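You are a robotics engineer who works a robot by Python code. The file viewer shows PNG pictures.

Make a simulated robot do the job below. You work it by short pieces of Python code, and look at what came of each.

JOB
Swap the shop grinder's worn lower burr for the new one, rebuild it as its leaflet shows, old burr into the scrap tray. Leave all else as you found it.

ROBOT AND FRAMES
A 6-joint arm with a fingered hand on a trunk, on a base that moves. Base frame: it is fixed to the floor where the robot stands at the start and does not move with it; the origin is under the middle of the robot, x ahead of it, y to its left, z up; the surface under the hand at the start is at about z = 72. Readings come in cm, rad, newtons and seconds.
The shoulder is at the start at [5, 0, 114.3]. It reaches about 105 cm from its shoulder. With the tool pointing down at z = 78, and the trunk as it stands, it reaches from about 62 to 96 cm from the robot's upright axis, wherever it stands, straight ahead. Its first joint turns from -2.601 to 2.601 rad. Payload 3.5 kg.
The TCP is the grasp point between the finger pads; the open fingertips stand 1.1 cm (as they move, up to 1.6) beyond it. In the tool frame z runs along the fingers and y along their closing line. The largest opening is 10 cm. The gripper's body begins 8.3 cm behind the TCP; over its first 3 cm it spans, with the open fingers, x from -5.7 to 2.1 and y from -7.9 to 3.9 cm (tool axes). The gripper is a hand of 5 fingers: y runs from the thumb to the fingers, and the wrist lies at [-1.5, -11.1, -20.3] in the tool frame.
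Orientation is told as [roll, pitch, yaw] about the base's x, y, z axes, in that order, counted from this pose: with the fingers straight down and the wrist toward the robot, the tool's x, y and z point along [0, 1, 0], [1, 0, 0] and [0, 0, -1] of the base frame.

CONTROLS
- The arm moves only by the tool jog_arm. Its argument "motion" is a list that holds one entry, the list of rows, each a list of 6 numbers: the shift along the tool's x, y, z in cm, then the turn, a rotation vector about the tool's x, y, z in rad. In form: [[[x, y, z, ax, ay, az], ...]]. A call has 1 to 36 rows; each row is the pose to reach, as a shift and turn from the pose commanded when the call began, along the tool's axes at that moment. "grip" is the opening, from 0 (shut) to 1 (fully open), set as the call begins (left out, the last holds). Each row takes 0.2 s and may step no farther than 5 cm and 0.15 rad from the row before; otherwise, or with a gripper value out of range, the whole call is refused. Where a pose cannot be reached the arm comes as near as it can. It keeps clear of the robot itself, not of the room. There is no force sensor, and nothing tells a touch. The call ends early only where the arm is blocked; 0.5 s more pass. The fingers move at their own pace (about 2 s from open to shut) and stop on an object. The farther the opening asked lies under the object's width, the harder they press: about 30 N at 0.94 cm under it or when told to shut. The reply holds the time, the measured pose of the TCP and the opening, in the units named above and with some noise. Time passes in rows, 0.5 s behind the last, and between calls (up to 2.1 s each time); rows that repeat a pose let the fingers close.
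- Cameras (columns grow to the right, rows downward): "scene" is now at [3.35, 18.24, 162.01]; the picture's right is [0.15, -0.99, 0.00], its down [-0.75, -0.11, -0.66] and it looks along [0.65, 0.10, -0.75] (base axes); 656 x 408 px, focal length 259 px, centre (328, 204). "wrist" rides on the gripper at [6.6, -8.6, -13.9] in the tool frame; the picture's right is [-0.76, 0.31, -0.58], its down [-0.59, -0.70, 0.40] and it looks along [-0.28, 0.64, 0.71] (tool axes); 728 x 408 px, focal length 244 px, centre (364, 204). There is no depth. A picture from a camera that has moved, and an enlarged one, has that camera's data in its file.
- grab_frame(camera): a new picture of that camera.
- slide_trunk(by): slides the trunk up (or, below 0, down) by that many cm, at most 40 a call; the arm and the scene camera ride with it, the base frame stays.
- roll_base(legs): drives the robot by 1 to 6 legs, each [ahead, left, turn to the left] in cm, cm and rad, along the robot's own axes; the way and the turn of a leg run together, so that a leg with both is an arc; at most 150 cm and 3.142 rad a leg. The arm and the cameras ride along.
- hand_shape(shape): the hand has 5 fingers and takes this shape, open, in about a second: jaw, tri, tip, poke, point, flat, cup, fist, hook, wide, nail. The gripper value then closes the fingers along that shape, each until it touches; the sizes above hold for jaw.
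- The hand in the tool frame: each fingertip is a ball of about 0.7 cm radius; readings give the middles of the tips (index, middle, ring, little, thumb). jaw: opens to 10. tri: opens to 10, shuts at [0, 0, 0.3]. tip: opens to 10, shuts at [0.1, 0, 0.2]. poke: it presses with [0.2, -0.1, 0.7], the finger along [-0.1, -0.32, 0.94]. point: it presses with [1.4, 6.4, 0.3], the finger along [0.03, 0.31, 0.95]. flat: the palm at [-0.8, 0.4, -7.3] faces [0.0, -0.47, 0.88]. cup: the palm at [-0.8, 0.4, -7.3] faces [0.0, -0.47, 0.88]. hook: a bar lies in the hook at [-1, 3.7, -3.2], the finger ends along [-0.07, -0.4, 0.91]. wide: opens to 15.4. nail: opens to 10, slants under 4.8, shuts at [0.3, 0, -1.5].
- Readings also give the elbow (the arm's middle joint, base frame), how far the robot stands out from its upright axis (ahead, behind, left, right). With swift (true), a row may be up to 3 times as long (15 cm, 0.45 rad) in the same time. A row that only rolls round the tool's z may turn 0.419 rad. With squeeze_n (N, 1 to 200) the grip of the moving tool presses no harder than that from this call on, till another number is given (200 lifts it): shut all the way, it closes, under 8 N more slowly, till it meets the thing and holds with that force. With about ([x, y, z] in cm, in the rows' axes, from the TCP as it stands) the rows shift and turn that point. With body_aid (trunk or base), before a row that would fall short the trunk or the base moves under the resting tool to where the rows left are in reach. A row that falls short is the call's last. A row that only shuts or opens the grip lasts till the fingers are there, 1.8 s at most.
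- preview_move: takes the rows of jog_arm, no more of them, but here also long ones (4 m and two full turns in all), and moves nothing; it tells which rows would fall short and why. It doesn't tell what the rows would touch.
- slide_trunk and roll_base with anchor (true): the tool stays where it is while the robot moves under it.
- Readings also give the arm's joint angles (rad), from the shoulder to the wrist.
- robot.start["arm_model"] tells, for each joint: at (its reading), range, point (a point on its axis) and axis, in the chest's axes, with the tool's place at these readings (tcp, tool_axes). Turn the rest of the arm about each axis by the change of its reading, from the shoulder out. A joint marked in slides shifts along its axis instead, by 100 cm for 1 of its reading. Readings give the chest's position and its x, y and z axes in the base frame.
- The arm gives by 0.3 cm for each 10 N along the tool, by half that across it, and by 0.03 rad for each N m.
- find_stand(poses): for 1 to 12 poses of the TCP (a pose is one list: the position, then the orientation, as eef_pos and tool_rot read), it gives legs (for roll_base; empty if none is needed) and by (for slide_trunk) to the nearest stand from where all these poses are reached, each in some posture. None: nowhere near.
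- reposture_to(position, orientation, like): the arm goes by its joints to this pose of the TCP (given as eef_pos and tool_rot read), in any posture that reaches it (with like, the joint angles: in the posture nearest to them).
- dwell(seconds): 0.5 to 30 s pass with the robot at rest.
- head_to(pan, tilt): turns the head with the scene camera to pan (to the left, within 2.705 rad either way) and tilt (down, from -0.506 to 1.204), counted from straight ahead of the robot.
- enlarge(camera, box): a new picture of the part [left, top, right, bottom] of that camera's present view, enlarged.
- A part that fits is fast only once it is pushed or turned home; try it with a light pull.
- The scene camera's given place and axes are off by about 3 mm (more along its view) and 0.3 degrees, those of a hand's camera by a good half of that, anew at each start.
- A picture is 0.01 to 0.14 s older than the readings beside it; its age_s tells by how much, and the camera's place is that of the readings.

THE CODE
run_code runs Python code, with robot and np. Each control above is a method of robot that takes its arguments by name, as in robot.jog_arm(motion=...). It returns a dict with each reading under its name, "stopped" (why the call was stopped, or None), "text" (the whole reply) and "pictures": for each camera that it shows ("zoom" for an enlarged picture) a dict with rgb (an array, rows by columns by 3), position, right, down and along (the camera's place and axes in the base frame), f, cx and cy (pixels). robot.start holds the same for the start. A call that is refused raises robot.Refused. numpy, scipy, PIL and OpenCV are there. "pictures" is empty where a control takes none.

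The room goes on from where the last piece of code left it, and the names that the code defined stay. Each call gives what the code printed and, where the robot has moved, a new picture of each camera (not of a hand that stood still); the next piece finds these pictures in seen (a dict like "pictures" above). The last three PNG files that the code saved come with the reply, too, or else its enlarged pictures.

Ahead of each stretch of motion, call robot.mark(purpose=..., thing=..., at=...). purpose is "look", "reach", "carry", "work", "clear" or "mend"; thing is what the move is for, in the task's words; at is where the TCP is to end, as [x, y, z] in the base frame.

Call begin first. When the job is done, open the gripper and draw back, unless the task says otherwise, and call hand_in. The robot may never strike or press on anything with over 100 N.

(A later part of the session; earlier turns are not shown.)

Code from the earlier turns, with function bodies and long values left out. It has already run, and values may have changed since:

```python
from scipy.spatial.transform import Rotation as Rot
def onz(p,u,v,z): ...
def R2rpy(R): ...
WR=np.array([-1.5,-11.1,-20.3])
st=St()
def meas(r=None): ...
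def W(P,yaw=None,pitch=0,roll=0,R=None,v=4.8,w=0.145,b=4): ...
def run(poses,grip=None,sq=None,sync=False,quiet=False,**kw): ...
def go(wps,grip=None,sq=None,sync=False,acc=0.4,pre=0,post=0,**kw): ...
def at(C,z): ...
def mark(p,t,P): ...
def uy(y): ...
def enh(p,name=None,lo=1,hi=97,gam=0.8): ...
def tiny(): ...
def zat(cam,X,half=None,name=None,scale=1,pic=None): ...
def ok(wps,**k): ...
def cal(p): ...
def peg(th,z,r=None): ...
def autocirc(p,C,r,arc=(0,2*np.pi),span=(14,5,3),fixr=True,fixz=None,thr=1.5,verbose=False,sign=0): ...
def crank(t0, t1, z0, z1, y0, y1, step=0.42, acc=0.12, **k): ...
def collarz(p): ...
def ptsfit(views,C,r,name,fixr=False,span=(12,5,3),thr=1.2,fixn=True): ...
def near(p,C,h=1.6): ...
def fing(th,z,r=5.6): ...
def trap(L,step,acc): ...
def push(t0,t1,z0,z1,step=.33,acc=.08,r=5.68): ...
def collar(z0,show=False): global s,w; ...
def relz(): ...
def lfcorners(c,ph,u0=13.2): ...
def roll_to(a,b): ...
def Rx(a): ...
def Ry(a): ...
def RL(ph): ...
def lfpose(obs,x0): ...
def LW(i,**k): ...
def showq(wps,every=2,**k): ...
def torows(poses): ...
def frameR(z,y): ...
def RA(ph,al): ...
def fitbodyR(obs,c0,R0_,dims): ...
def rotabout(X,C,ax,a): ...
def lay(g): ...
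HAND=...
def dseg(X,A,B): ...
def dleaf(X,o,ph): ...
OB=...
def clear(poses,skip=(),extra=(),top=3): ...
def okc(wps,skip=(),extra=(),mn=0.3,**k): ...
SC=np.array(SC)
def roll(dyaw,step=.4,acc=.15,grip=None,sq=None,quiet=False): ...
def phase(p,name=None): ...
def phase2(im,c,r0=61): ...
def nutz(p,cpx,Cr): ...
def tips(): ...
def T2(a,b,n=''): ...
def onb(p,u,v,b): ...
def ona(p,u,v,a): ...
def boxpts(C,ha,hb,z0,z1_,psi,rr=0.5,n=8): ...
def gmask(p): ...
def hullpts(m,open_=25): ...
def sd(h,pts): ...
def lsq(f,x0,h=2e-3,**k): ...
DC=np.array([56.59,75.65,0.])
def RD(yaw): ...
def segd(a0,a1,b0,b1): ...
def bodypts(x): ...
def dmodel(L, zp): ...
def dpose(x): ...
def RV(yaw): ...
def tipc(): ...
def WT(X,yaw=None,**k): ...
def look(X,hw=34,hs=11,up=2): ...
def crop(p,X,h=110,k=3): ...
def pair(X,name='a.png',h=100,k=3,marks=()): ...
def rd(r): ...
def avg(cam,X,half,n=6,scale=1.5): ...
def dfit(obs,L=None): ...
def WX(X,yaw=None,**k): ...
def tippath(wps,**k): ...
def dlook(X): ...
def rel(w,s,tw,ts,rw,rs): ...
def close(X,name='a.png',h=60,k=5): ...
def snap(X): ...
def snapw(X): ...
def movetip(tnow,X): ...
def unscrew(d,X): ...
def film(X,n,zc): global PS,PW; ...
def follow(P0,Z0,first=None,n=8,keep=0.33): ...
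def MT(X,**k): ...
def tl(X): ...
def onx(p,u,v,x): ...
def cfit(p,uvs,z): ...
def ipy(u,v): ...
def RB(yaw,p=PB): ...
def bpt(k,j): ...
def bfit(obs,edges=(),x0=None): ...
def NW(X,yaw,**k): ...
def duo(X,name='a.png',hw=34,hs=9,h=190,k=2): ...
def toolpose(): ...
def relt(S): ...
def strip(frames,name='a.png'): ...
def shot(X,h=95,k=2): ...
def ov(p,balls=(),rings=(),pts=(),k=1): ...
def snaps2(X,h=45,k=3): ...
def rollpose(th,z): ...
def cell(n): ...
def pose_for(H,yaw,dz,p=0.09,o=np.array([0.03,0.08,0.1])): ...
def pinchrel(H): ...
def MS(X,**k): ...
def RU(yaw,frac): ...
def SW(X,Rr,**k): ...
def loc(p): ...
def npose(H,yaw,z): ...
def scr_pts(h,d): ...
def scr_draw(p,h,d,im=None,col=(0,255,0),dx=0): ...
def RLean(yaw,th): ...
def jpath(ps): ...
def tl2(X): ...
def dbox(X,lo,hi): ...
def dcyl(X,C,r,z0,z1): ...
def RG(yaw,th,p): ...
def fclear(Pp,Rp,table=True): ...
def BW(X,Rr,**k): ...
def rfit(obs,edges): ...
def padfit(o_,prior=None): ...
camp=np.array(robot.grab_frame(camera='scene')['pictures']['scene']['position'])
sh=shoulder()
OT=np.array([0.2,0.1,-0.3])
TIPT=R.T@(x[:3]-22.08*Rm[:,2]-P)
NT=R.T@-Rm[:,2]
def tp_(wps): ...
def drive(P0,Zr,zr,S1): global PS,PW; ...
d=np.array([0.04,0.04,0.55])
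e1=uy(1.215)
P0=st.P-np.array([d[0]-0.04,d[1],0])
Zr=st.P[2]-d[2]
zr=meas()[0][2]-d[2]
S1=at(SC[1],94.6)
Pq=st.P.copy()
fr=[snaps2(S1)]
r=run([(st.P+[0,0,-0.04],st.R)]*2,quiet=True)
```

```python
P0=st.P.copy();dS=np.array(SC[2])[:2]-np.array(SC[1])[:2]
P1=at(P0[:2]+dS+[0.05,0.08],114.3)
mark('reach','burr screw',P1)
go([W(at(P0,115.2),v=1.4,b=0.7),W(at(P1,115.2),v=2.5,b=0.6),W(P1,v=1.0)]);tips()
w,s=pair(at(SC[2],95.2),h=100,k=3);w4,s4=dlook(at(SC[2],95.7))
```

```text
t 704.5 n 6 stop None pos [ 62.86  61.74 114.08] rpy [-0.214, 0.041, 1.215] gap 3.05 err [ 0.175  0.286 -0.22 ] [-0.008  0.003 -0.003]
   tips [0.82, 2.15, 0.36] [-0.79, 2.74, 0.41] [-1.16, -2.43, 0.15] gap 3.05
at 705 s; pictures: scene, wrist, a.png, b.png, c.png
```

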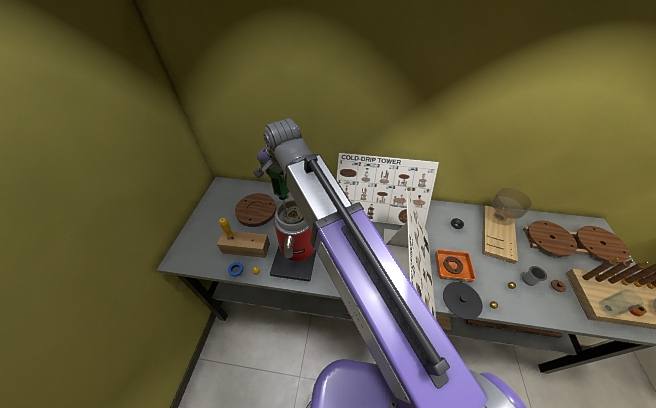

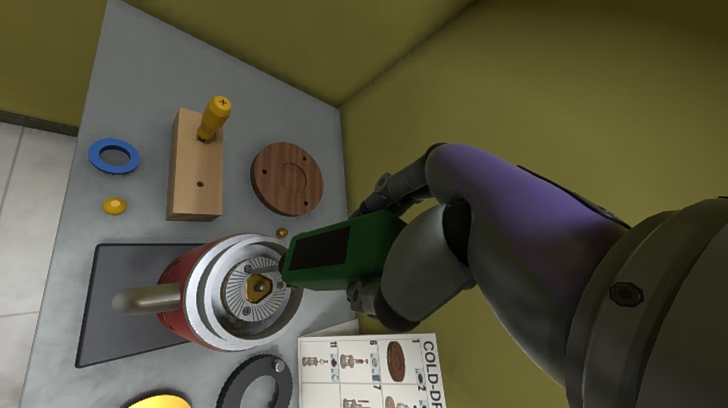

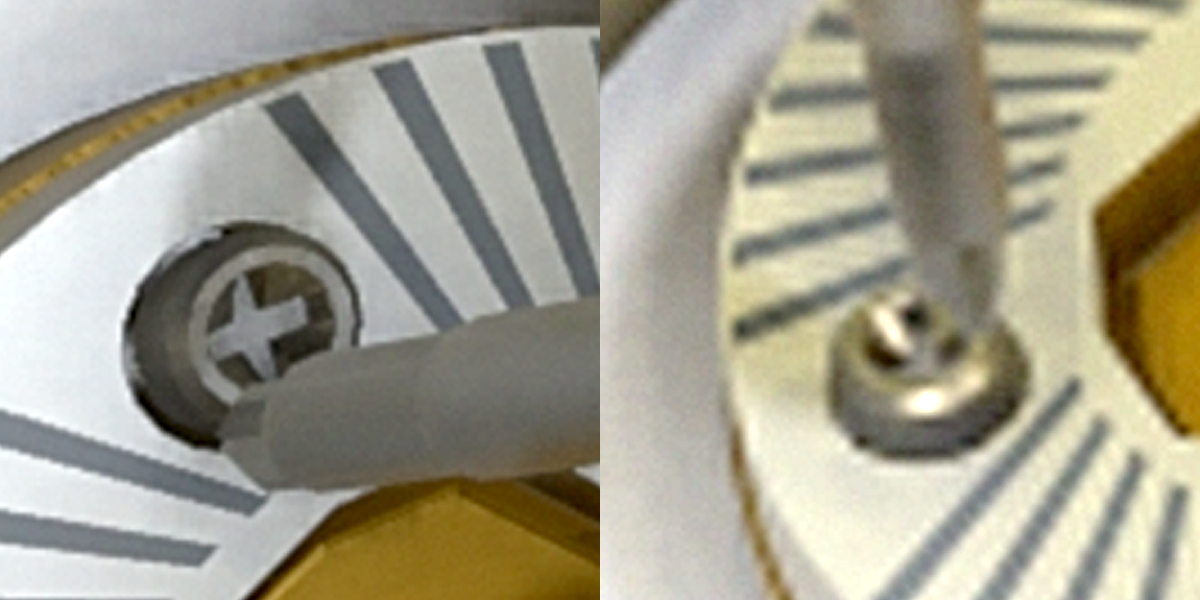

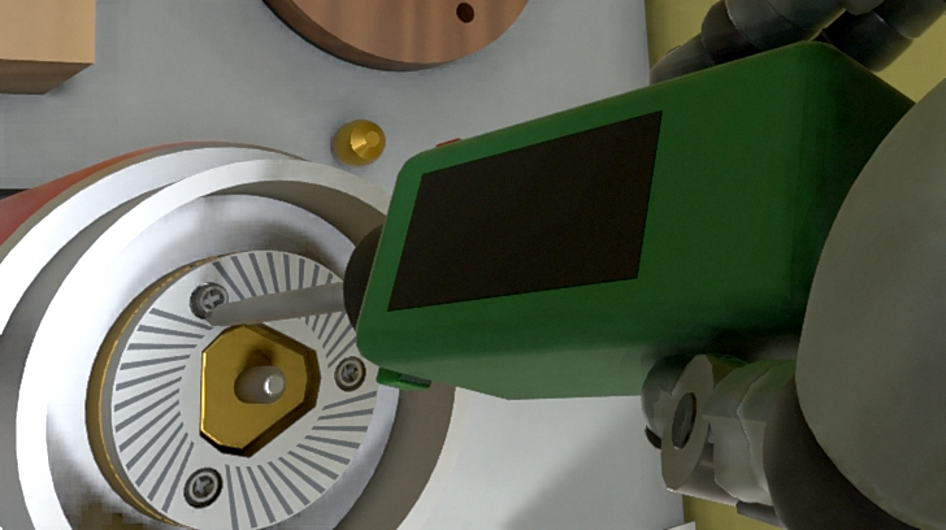

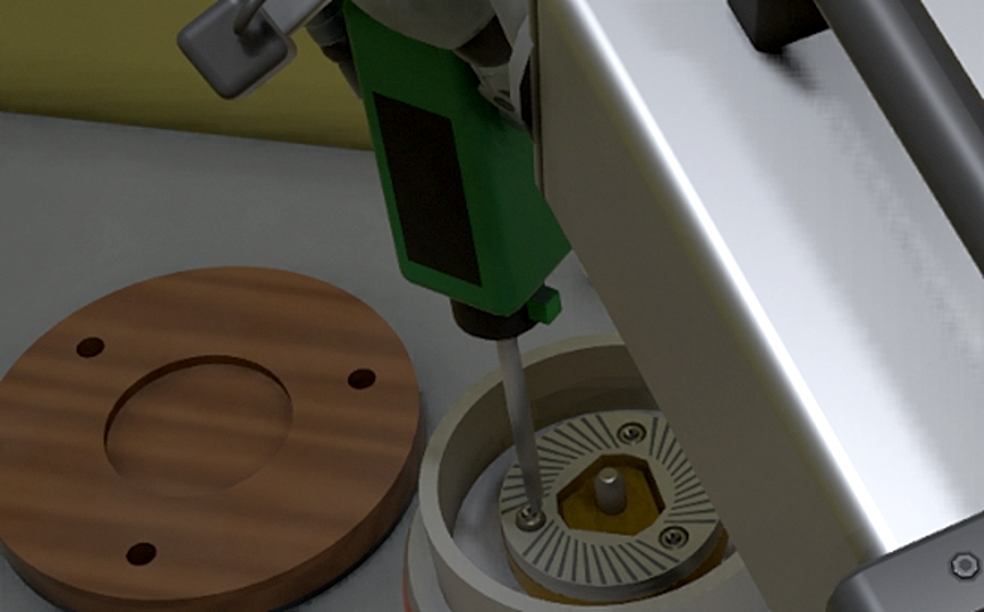

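```python
t_,r_=rel(w,s,(226,445),(976,332),(272,325),(915,330))
x=dfit([(w4,'bf',(388,310)),(w4,'bb',(423,174)),(w4,'tb',(662,111)),(w4,'tf',(637,277)),(w,'tip',(226,445)),(s4,'bf',(482,288)),(s4,'bb',(410,259)),(s4,'tb',(373,92)),(s4,'tf',(450,119)),(s,'tip',(976,332))])
mark('mend','cordless screwdriver',st.P+[0,0,0.5])
r=run([(st.P+[0,0,0.4],st.R),(st.P+[0,0,0.5],st.R),(st.P+[0,0,0.5],st.R)],sq=15);tips()
w,s=pair(at(SC[2],95.3),h=100,k=3);w4,s4=dlook(at(SC[2],95.7))
```

```text
tip [62.56 60.78 95.72] ab [76.52 41.87 95.72] [0.01 0.01]
ring [62.85 61.39 95.09] ab [76.95 42.39 95.09] [0. 0.]
tip-ring [-0.282 -0.611  0.628]
    [array([-0.22, -0.6 ,  0.48]), array([-0.27, -0.62,  0.63]), array([-0.33, -0.63,  0.78])]
    [array([-0.19, -0.53,  0.48]), array([-0.29, -0.61,  0.63]), array([-0.39, -0.68,  0.78])]
[ 63.466  61.412 117.741  -0.028   0.04    1.51 ] res 0.03 top in tool [-1.443 -0.246 -3.425] down in tool [0.239 0.    0.971] e1 in tool [ 0.283  0.957 -0.07 ] tip [62.581 60.785 95.687]
t 705.4 n 3 stop None pos [ 62.92  61.71 114.62] rpy [-0.214, 0.039, 1.215] gap 3.33 err [ 0.235  0.256 -0.18 ] [-0.006  0.002 -0.003]
   tips [0.82, 2.15, 0.36] [-0.68, 2.71, 0.41] [-1.18, -2.59, 0.29] gap 3.33
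at 705 s; pictures: scene, wrist, a.png, b.png, c.png
```

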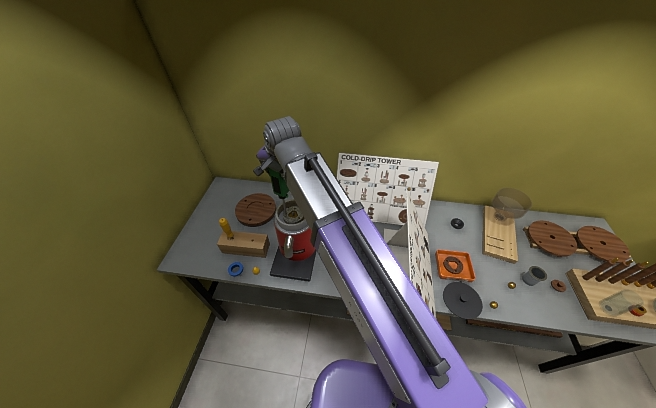

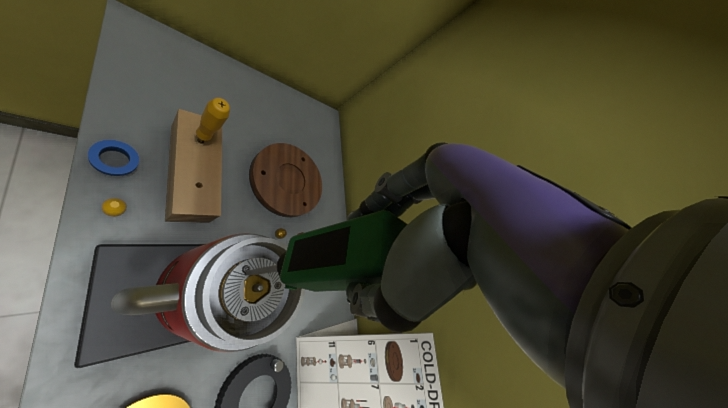

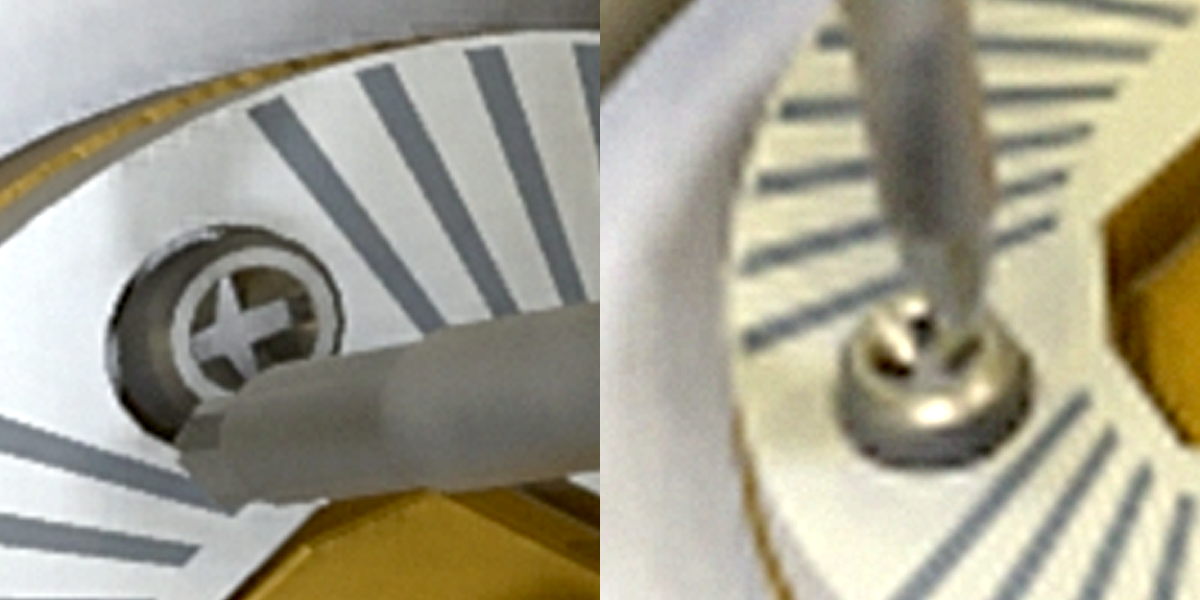

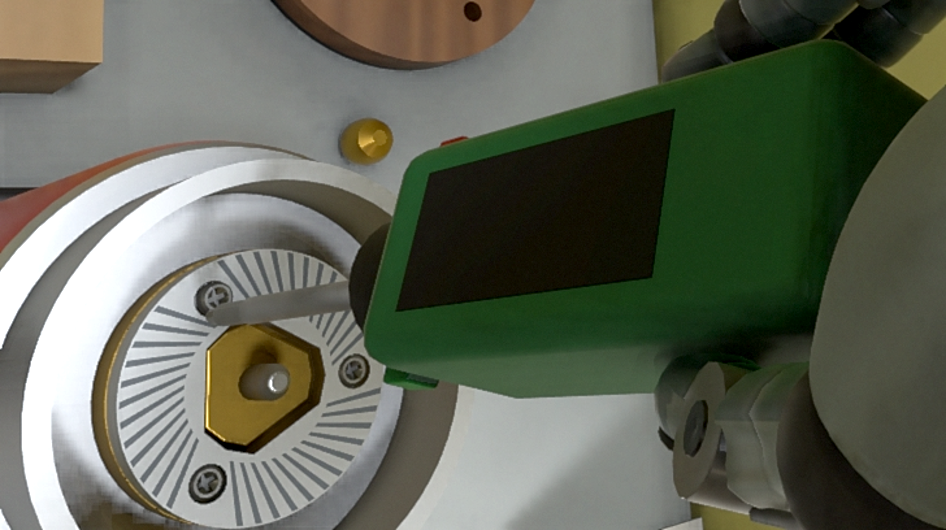

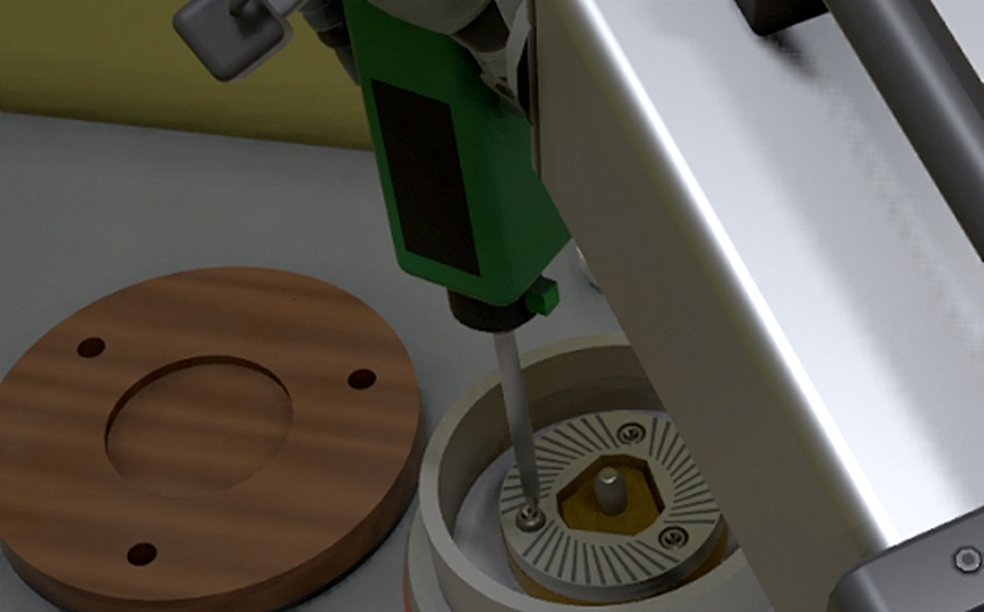

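```python
t_,r_=rel(w,s,(185,465),(958,318),(256,326),(922,339))
x=dfit([(w4,'bf',(397,311)),(w4,'bb',(430,174)),(w4,'tb',(675,109)),(w4,'tf',(652,276)),(w,'tip',(185,465)),(s4,'bf',(480,277)),(s4,'bb',(407,248)),(s4,'tb',(371,77)),(s4,'tf',(448,103)),(s,'tip',(958,318))])
d=t_-r_;dR=Rot.from_rotvec([-x[3],-x[4],0]).as_matrix()
T=t_+dR@(st.P-t_)-[d[0]-0.05,d[1],d[2]-0.5]
print(T-st.P)
mark('reach','burr screw',T)
Pa,Ra=meas();tipt=Ra.T@(t_-Pa)
Rh=Rot.from_rotvec([-x[3]*.6,-x[4]*.6,0]).as_matrix()@st.R
run([(0.4*st.P+0.6*T+[0,0,0.2],Rh),(T,dR@st.R),(T,dR@st.R)],sq=28);tips()
Pb,Rb=meas();print('predicted tip-ring',Pb+Rb@tipt-r_)
w,s=pair(at(SC[2],95.2),h=75,k=4);w4,s4=dlook(at(SC[2],95.7))
```

```text
tip [62.2  60.59 96.44] ab [76.12 41.79 96.44] [0.02 0.02]
ring [62.8  61.36 95.16] ab [76.9  42.37 95.16] [0.01 0.01]
tip-ring [-0.603 -0.767  1.275]
    [array([-0.52, -0.77,  1.13]), array([-0.58, -0.79,  1.28]), array([-0.63, -0.8 ,  1.43])]
    [array([-0.54, -0.67,  1.13]), array([-0.63, -0.75,  1.28]), array([-0.73, -0.83,  1.43])]
[ 63.433  61.379 118.344  -0.034   0.053   1.518] res 0.05 top in tool [-1.372 -0.276 -3.505] down in tool [ 0.249 -0.012  0.968] e1 in tool [ 0.292  0.954 -0.064] tip [62.262 60.623 96.308]
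[-0.322  0.137 -0.756]
t 706.3 n 3 stop None pos [ 62.63  61.79 113.79] rpy [-0.251, -0.012, 1.215] gap 2.97 err [ 0.267  0.199 -0.254] [-0.006  0.003 -0.003]
   tips [0.87, 2.05, 0.3] [-0.57, 2.56, 0.38] [-1.63, -2.5, 0.12] gap 2.97
predicted tip-ring [ 0.062 -0.052  0.404]
at 706 s; pictures: scene, wrist, a.png, b.png, c.png
```

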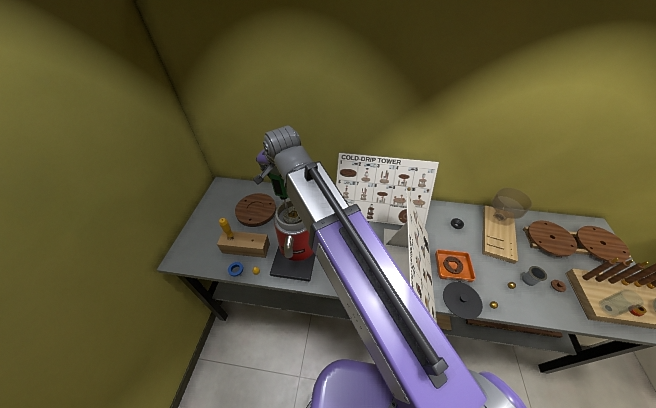

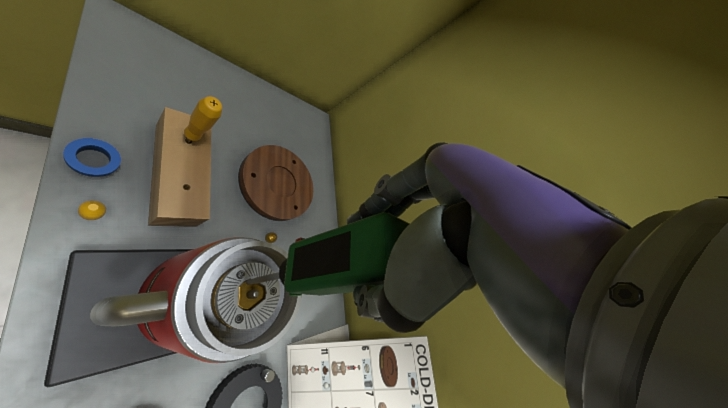

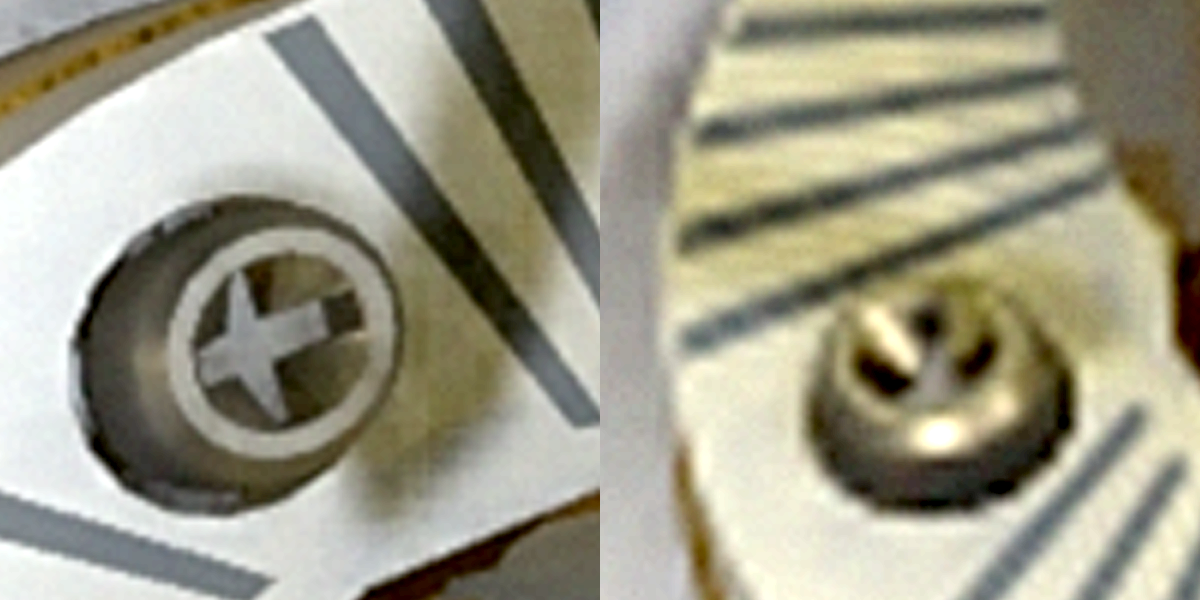

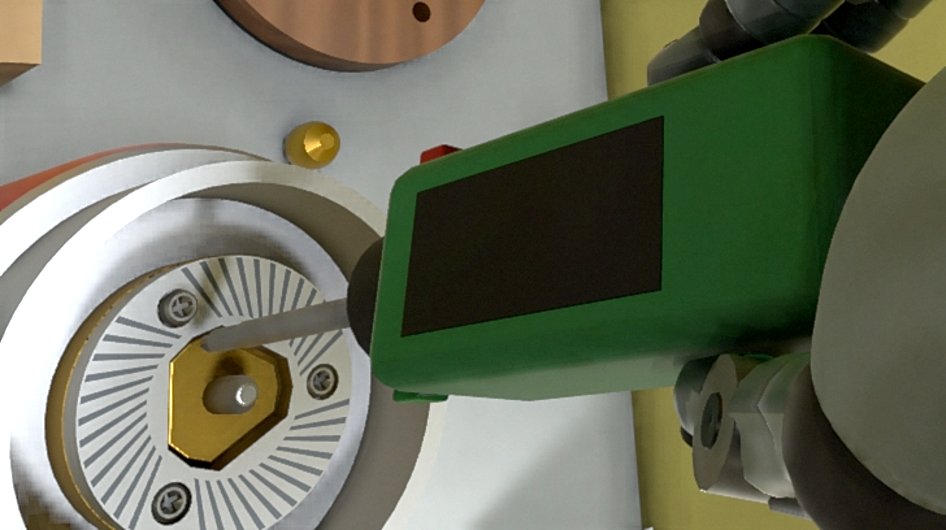

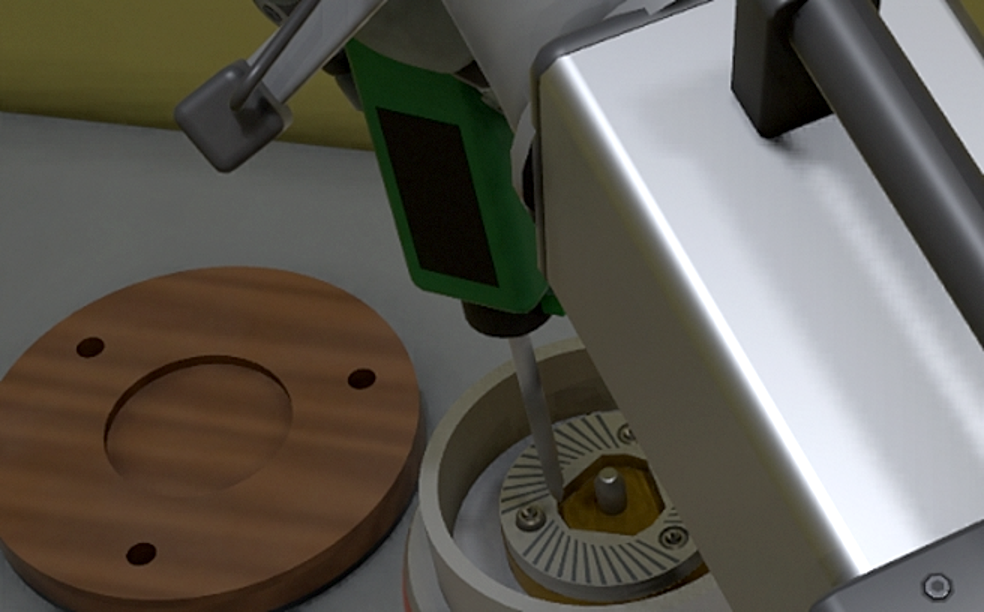

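```python
x=dfit([(w4,'bf',(401,337)),(w4,'bb',(417,193)),(w4,'tb',(664,115)),(w4,'tf',(661,289)),(w4,'tip',(202,344)),(s4,'bf',(500,288)),(s4,'bb',(421,267)),(s4,'tb',(378,109)),(s4,'tf',(459,126)),(s4,'tip',(560,504))]);Rm=dpose(x)
def setd(x):
    global TIPT,NT,OT
    Rm=dpose(x);P,R=meas();tip=x[:3]-22.08*Rm[:,2]
    TIPT=R.T@(tip-P);NT=st.R.T@-Rm[:,2];OT=tip-(st.P+st.R@TIPT);print('TIPT',TIPT,'NT',NT,'OT',OT,'twist',x[5]-R2rpy(R)[2]);return tip
tip=setd(x)
BHn=np.array([56.45,75.5,79.1])
wps=[WX(at(tip,97.8),v=1.5,b=1.2),WX(at(tip+0.62*(BHn-tip),97.9),1.0,b=4),WX(at(BHn,90),0.8,b=5),WX(at(BHn,80.2),0.75,v=3.5)]
tippath(wps);print(ok(wps),R2rpy(wps[-1]['R']))
print(T2((cal(zat('wrist',BHn,half=40,scale=1.5,name='a.png')),546,306),(cal(zat('scene',BHn,half=12,scale=1.5,name='b.png')),492,306)))
```

```text
[ 63.334  61.569 117.45   -0.048  -0.007   1.636] res 0.1 top in tool [-1.623  0.082 -3.362] down in tool [ 0.225 -0.054  0.973] e1 in tool [ 0.41   0.911 -0.044] tip [63.493 60.519 95.396]
TIPT [ 3.353 -1.111 18.117] NT [ 0.226 -0.06   0.972] OT [ 0.211  0.093 -0.249] twist 0.4213396908902527
[ 1.7 96.2] [ 2.  97.5] [ 4.  97.8] [ 7.8 97.9] [12.2 96.6] [15.3 93.5] [17.3 89.8] [18.  86.6] [18.1 83.4] [18.1 81. ] [18.1 80.2] 
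True [-0.229 -0.06   0.752]
 [56.39 74.96 80.08] ab [74.35 57.18 80.08] [0.07 0.07]
[56.39  74.955 80.083]
at 706 s; pictures: scene, wrist, a.png, b.png
```

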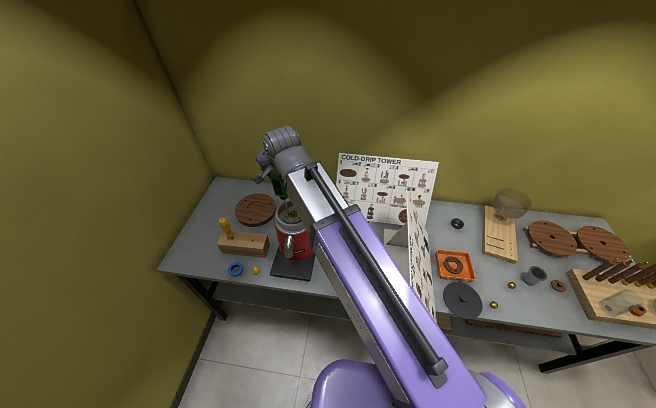

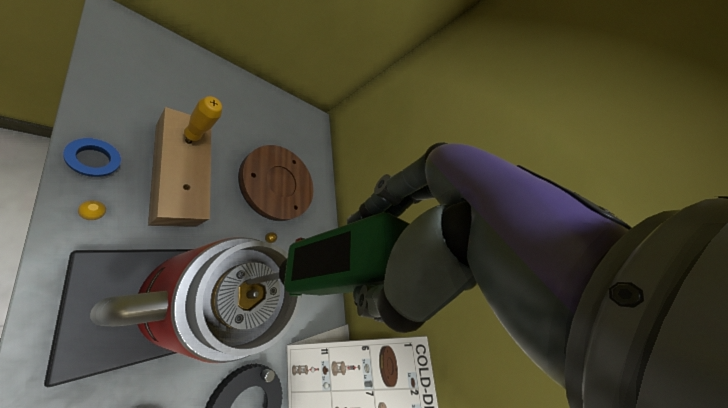

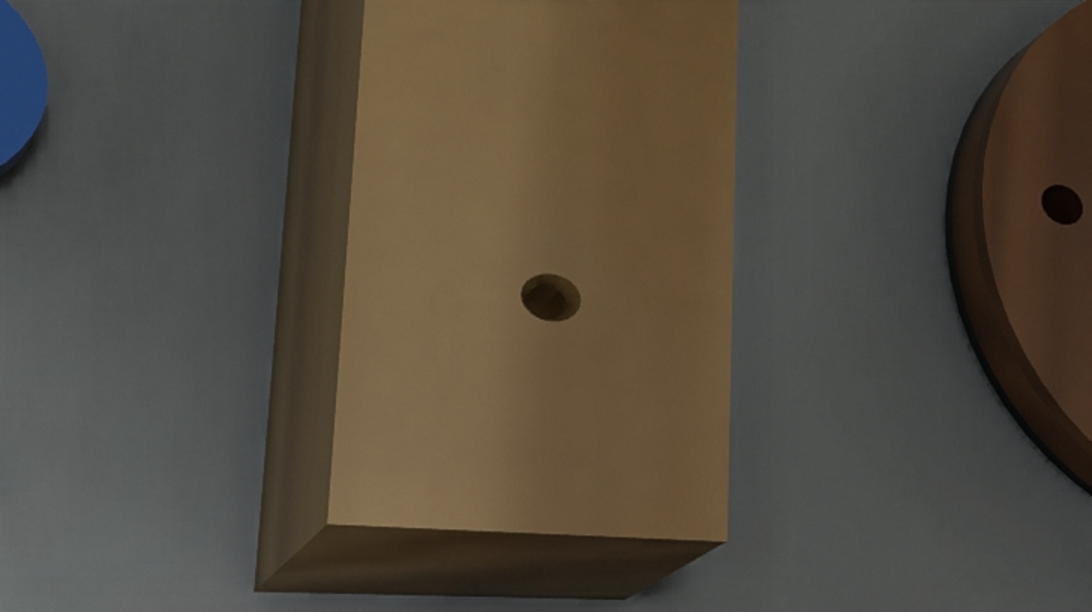

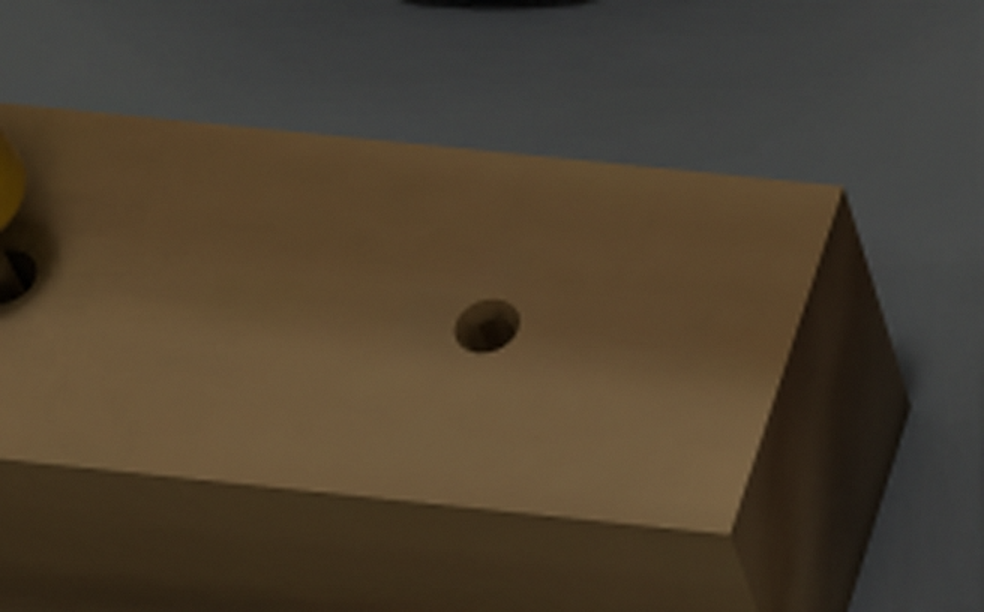

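```python
BHn=np.array([56.45,75.47,79.15])
for y in (0.0,0.3,0.75,1.2,1.4): Wq=WX(at(BHn,80.2),y);print(y,segd(camp,BHn,sh,Wq['P']+Wq['R']@WR))
wps=[WX(at(tip,97.8),v=1.5,b=1.2),WX(at(tip+0.62*(BHn-tip),97.9),1.25,b=4),WX(at(BHn,90),1.3,b=5),WX(at(BHn,80.2),1.3,v=3.5)]
tippath(wps);assert ok(wps)
mark('mend','cordless screwdriver',wps[-1]['P']-[0,0,7.5])
go(wps,sq=20);tips()
w,s=pair(at(BHn,79.6),h=100,k=3);w4,s4=dlook(at(BHn,80.2))
```

```text
0.0 (2.2, np.float64(0.63))
0.3 (1.9, np.float64(0.66))
0.75 (0.1, np.float64(0.72))
1.2 (3.7, np.float64(0.76))
1.4 (5.6, np.float64(0.76))
[ 1.7 96.2] [ 2.  97.5] [ 4.  97.8] [ 7.8 97.8] [12.2 96.6] [15.3 93.4] [17.3 89.8] [18.  86.6] [18.  83.4] [18. 81.] [18.  80.2] 
t 709.0 n 11 stop None pos [55.64 75.77 98.69] rpy [-0.223, -0.055, 1.296] gap 3.06 err [ 0.209  0.172 -0.198] [-0.004  0.007 -0.006]
   tips [0.96, 2.09, 0.36] [-0.57, 2.56, 0.38] [-1.15, -2.57, 0.23] gap 3.06
at 709 s; pictures: scene, wrist, a.png, b.png, c.png
```

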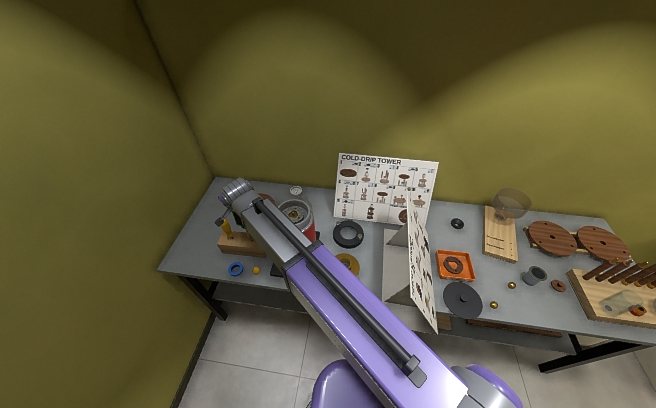

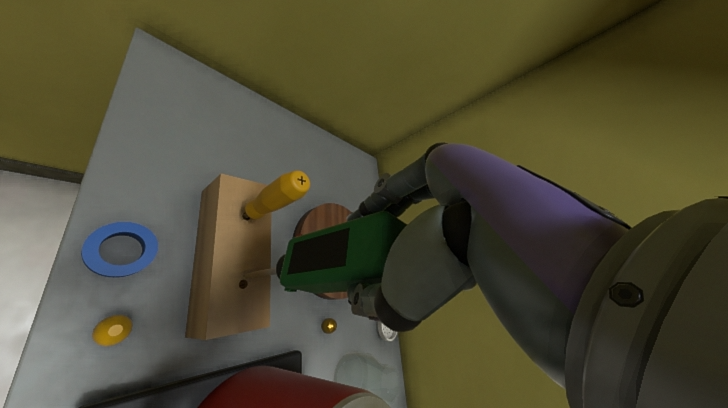

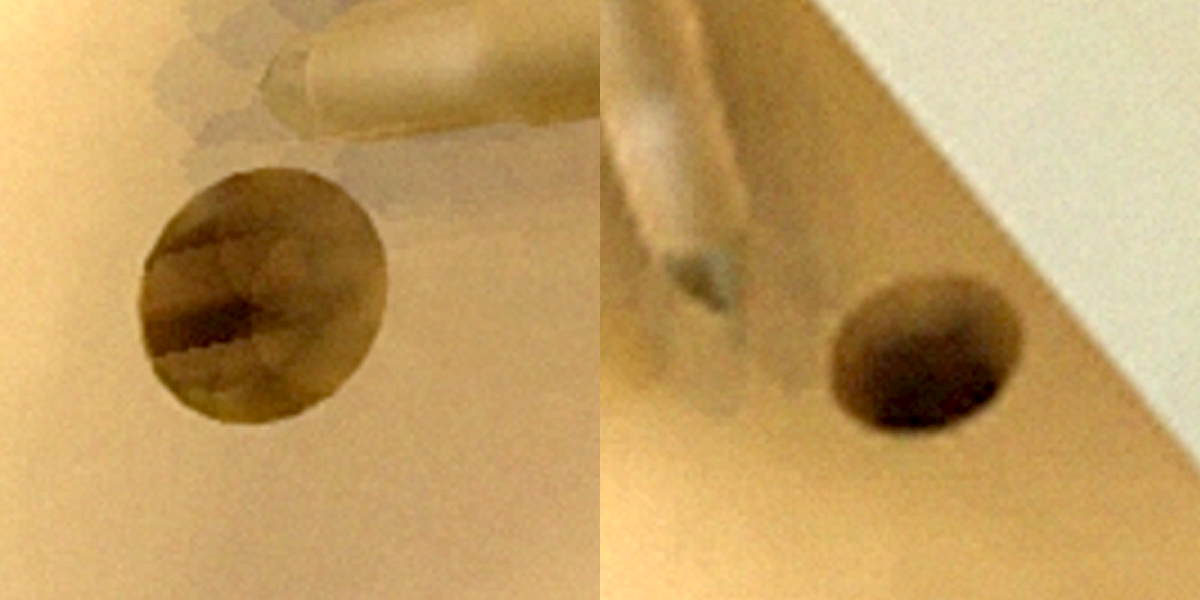

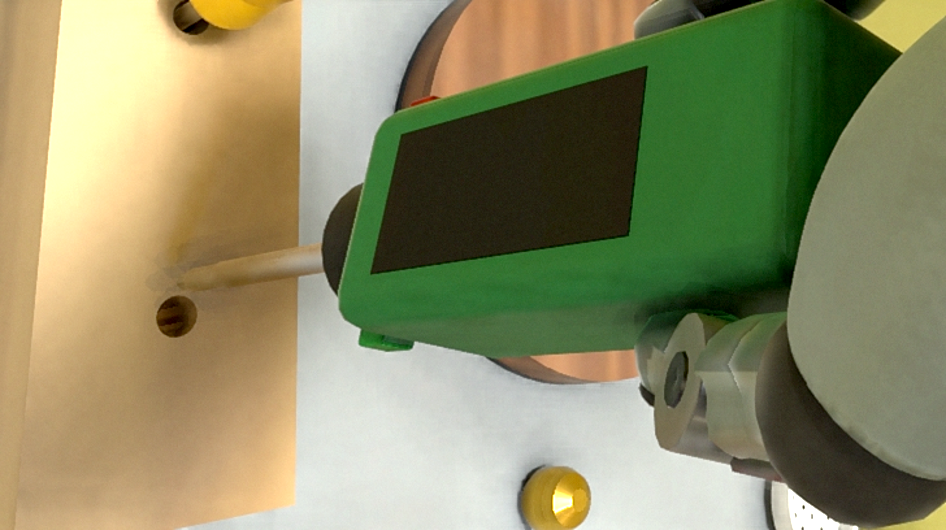

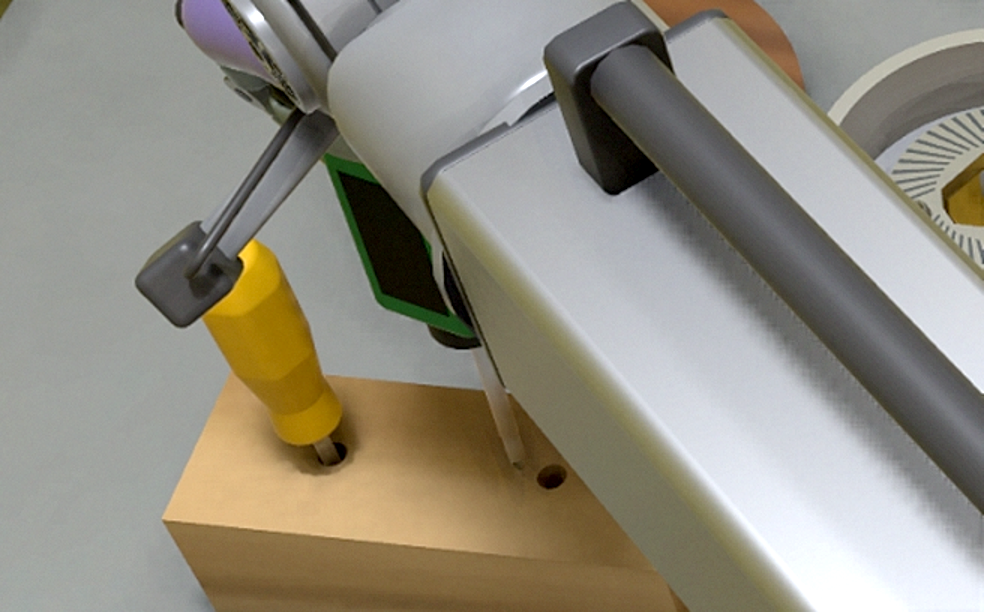

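```python
t_,r_=rel(w,s,(263,97),(717,311),(264,295),(927,353))
x=dfit([(w4,'bf',(370,274)),(w4,'bb',(401,136)),(w4,'tb',(648,66)),(w4,'tf',(630,235)),(w,'tip',(263,97)),(s4,'bb',(383,293)),(s4,'tb',(335,170)),(s,'tip',(717,311))]);Rm=dpose(x)
print(OB.keys());print(onz(s4,331,455,79.15))
for y in (1.3,1.6): clear([(np.array([56.4,75.4,91.6]),RD(y))],skip=('green',))
print(HAND);tiny()
```

```text
tip [55.81 76.15 80.  ] ab [74.11 58.49 80.  ] [0.02 0.02]
ring [56.6  75.61 78.8 ] ab [74.73 57.76 78.8 ] [0. 0.]
tip-ring [-0.787  0.538  1.207]
    [array([-0.71,  0.57,  1.06]), array([-0.77,  0.54,  1.21]), array([-0.83,  0.5 ,  1.36])]
    [array([-0.73,  0.63,  1.06]), array([-0.8 ,  0.54,  1.21]), array([-0.87,  0.45,  1.36])]
[ 56.295  75.553 102.091   0.026   0.022   1.643] res 0.04 top in tool [-1.424  0.156 -3.161] down in tool [ 0.249 -0.036  0.968] e1 in tool [ 0.337  0.94  -0.052] tip [55.807 76.136 80.024]
dict_keys(['body', 'plate', 'spout', 'block', 'green', 'yellow', 'leafF', 'leafR', 'hopper', 'wall', 'table', 'cup', 'flask'])
[53.82  83.535 79.15 ]
clear: [(('tips', 'yellow'), 5.7, 1), (('thMCP', 'body'), 7.0, 1), (('knuck', 'yellow'), 7.6, 1)]
clear: [(('tips', 'yellow'), 5.7, 1), (('thMCP', 'body'), 6.1, 1), (('knuck', 'yellow'), 7.6, 1)]
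[('cam', (6.6, -8.6, -13.9), 2.3), ('brk', (3, -9, -16.5), 1.5), ('wrist', (-1.5, -11.1, -20.3), 5), ('flange', (-1.5, -7, -14.8), 3.8), ('palm', (-1.5, -1.5, -9.5), 3.6), ('thMCP', (-0.3, -4.3, -5.3), 1.5), ('knuck', (0.3, 3, -8.5), 1.6), ('little', (-4.5, 1, -6), 1.5), ('tips', (0, 0, -0.5), 1.6)]
at 709 s; pictures: t.png
```

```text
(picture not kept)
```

```python
d=np.array([-0.74,0.58,0.95]);dR=Rot.from_rotvec([-x[3],-x[4],0]).as_matrix()
Pc=t_+dR@(st.P-t_)-[d[0],d[1],d[2]];Rc=dR@st.R     # tip level with the block's top, centred
Pa,Ra=meas();tipt=Ra.T@(t_-Pa)
mark('mend','cordless screwdriver',Pc-[0,0,6.5])
run([(Pc+[0,0,0.6],Rc),(Pc+[0,0,0.25],Rc),(Pc+[0,0,-0.6],Rc)]);tips()
Pb,Rb=meas();print('predicted tip-hole',Pb+Rb@tipt-(t_-d))
w,s=pair(at(BHn,79.2),h=100,k=3)
```

```text
t 710.2 n 3 stop None pos [55.89 75.62 97.23] rpy [-0.259, -0.032, 1.297] gap 3.06 err [ 0.137  0.103 -0.103] [-0.009  0.    -0.007]
   tips [0.96, 2.09, 0.36] [-0.57, 2.56, 0.38] [-1.15, -2.57, 0.23] gap 3.06
predicted tip-hole [ 0.041 -0.166 -0.5  ]
at 710 s; pictures: scene, wrist, a.png
```

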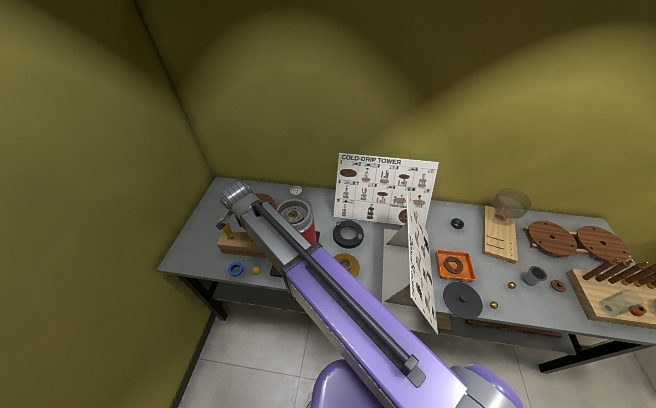

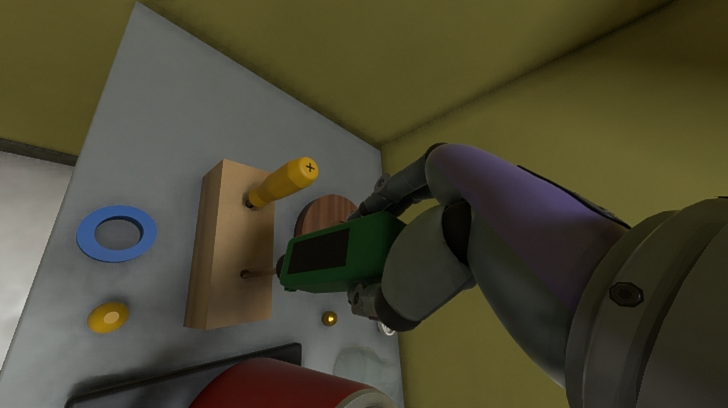

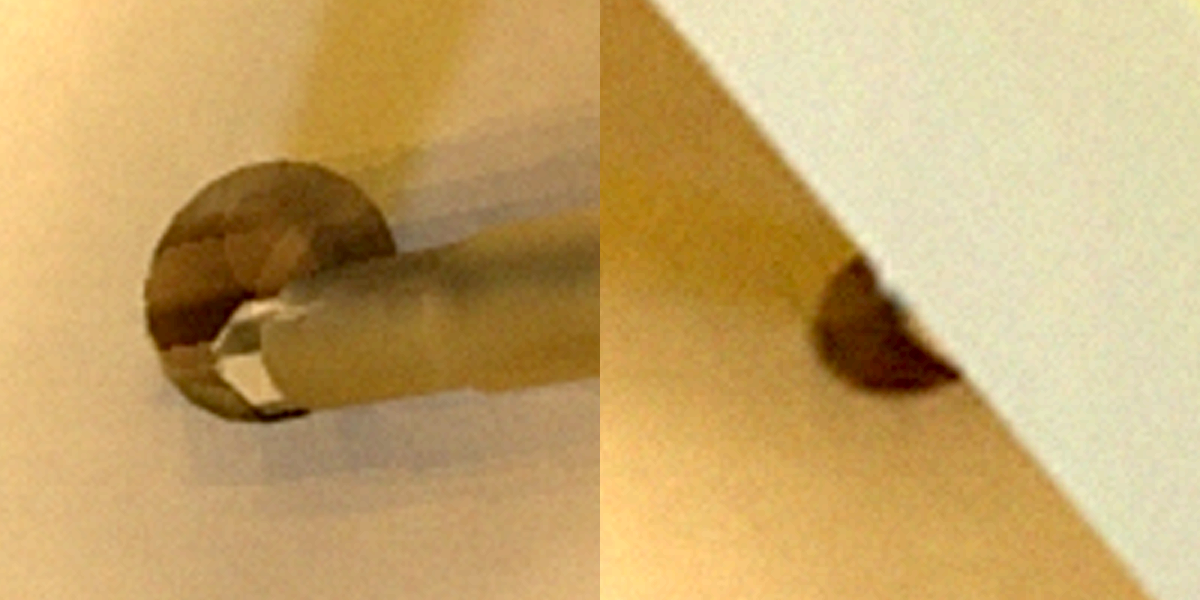

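```python
T=Pc+[-0.06,0.2,-6.5]
go([W(Pc+[-0.06,0.2,-1.6],R=Rc,v=1.2,b=0),W(T,R=Rc,v=1.8)]);tips()
O=meas()[0]-st.P;print(O)
Rg=RD(1.63);Tg=np.array([56.4,75.4,91.5])+0.06*Rg[:,0]-O
go([W(Tg,R=Rg)],grip=0.66,pre=3);tips()
w4=avg('wrist',at(DC,90),100,n=1,scale=1.3);enh(w4,'a.png')
```

```text
t 711.7 n 5 stop None pos [55.8  75.81 91.16] rpy [-0.259, -0.032, 1.297] gap 3.06 err [ 0.107  0.093 -0.273] [-0.009  0.    -0.007]
   tips [0.96, 2.09, 0.36] [-0.57, 2.56, 0.38] [-1.15, -2.57, 0.23] gap 3.06
[ 0.107  0.093 -0.273]
t 714.9 n 8 stop None pos [56.38 75.51 91.5 ] rpy [-0.15, 0.008, 1.627] gap 6.74 err [ 0.146  0.207 -0.264] [-0.008 -0.    -0.003]
   tips [0.87, 4.05, 0.45] [-0.86, 3.98, 0.37] [-0.01, -4.17, 0.31] gap 6.74
at 715 s; pictures: scene, wrist, a.png
```

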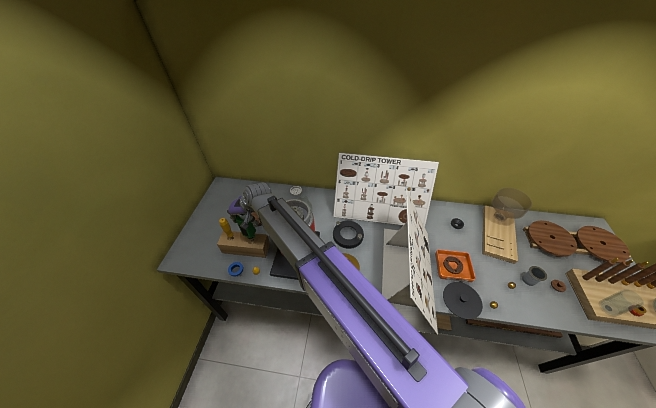

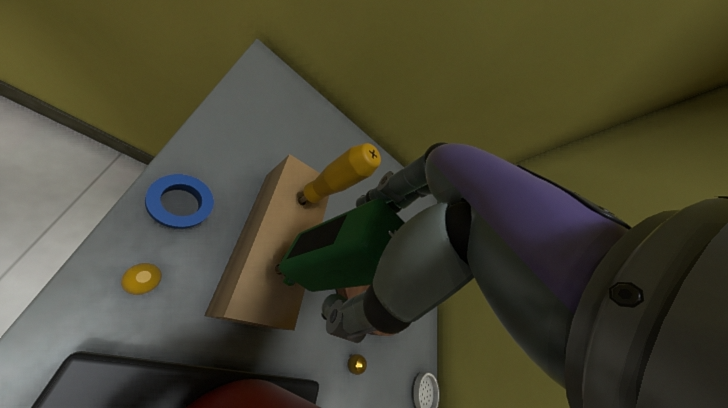

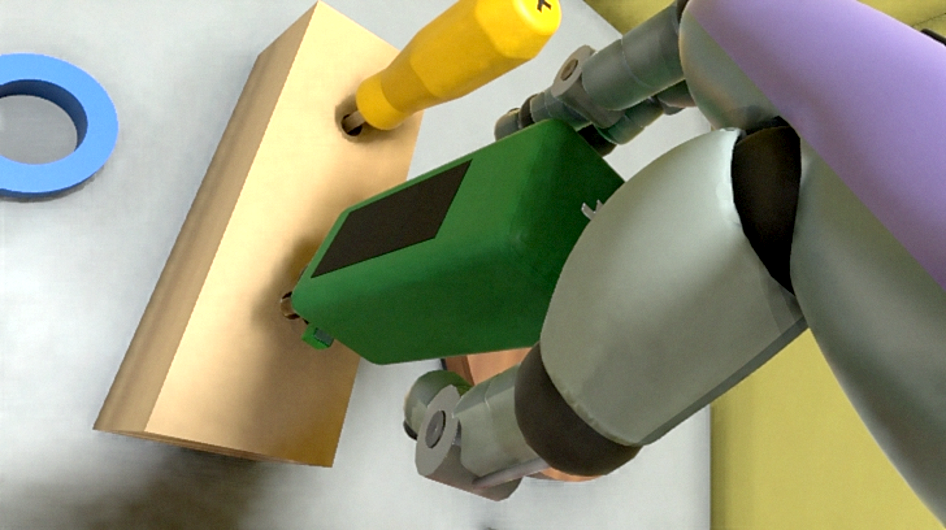

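```python
obs2=[(w4,(-1.3,2.05,-3.05),(436,237)),(w4,(1.3,2.05,-3.05),(474,158)),(w4,(-1.3,2.05,-9.45),(310,278)),(w4,(1.3,2.05,-9.45),(350,211))]
x=padfit(obs2,lambda x,Rm:[(x[2]-94.68)*2]+list((x[:3]-15.6*Rm[:,2]-[56.45,75.5,79.1])[:2]*0.3));Rm=dpose(x)
g=x[:3]-3.15*Rm[:,2];P,R=meas();print('grip level',g,'in tool',R.T@(g-P));tiny()
```

```text
[56.465 75.772 94.682 -0.011  0.004  1.626] res 0.03 top in tool [-0.575  0.231 -3.133] down in tool [ 0.154 -0.003  0.988] e1 in tool [-0.     1.     0.003] tip [56.37  75.528 72.603]
grip level [56.452 75.737 91.532] in tool [-0.089  0.222 -0.021]
at 715 s; pictures: t.png
```

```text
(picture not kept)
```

```python
run([(st.P,st.R)],grip=0,sq=25);tips()
f=st.last['fingertips'];assert abs(f[0][1]-f[1][1])<0.3 and f[0][1]<2.9
TIPT=np.array([2.9,0.1,18.6]);NT=np.array([0.165,0.005,0.986]);NT/=np.linalg.norm(NT);OT=np.array([0.2,0.2,-0.3])
P0=st.P.copy();Wf=WX(at(SC[2],96.2),1.4,v=2.5)
wps=[W(P0+[0,0,9],v=2.5,b=3),W(P0+[0.8,-1.8,25.6],R=RV(1.45),b=5),W(Wf['P']+[-0.8,1.8,1.5],R=RV(1.4),b=1.5),Wf]
tippath(wps);assert ok(wps)
mark('carry','cordless screwdriver',Wf['P']);go(wps);tips()
w,s=pair(at(SC[2],95.6),h=120,k=2.5) if False else pair(at(SC[2],95.6),h=100,k=3);w4,s4=dlook(at(SC[2],96.2))
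```

```text
t 716.9 n 1 stop None pos [56.37 75.51 91.46] rpy [-0.152, 0.01, 1.625] gap 3.62 err [ 0.136  0.207 -0.304] [-0.01  -0.003 -0.005]
   tips [0.83, 2.25, 0.44] [-0.79, 2.36, 0.29] [-0.05, -2.74, 0.33] gap 3.62
[18.2 73.5] [18.2 75.6] [18.2 77.9] [18.2 80.2] [18.  82.6] [17.6 86. ] [17.1 90.4] [16.3 94.7] [13.3 97.8] [ 8.9 97.9] [ 5.3 97.7] [ 3.4 96.7] [ 2.8 96.2] 
t 719.9 n 13 stop None pos [ 62.62  61.6  115.01] rpy [-0.161, 0.013, 1.403] gap 3.04 err [ 0.124  0.279 -0.314] [-0.007  0.006  0.003]
   tips [0.98, 2.18, 0.44] [-0.82, 2.29, 0.34] [-0.05, -2.74, 0.33] gap 3.04
at 720 s; pictures: scene, wrist, a.png, b.png, c.png
```

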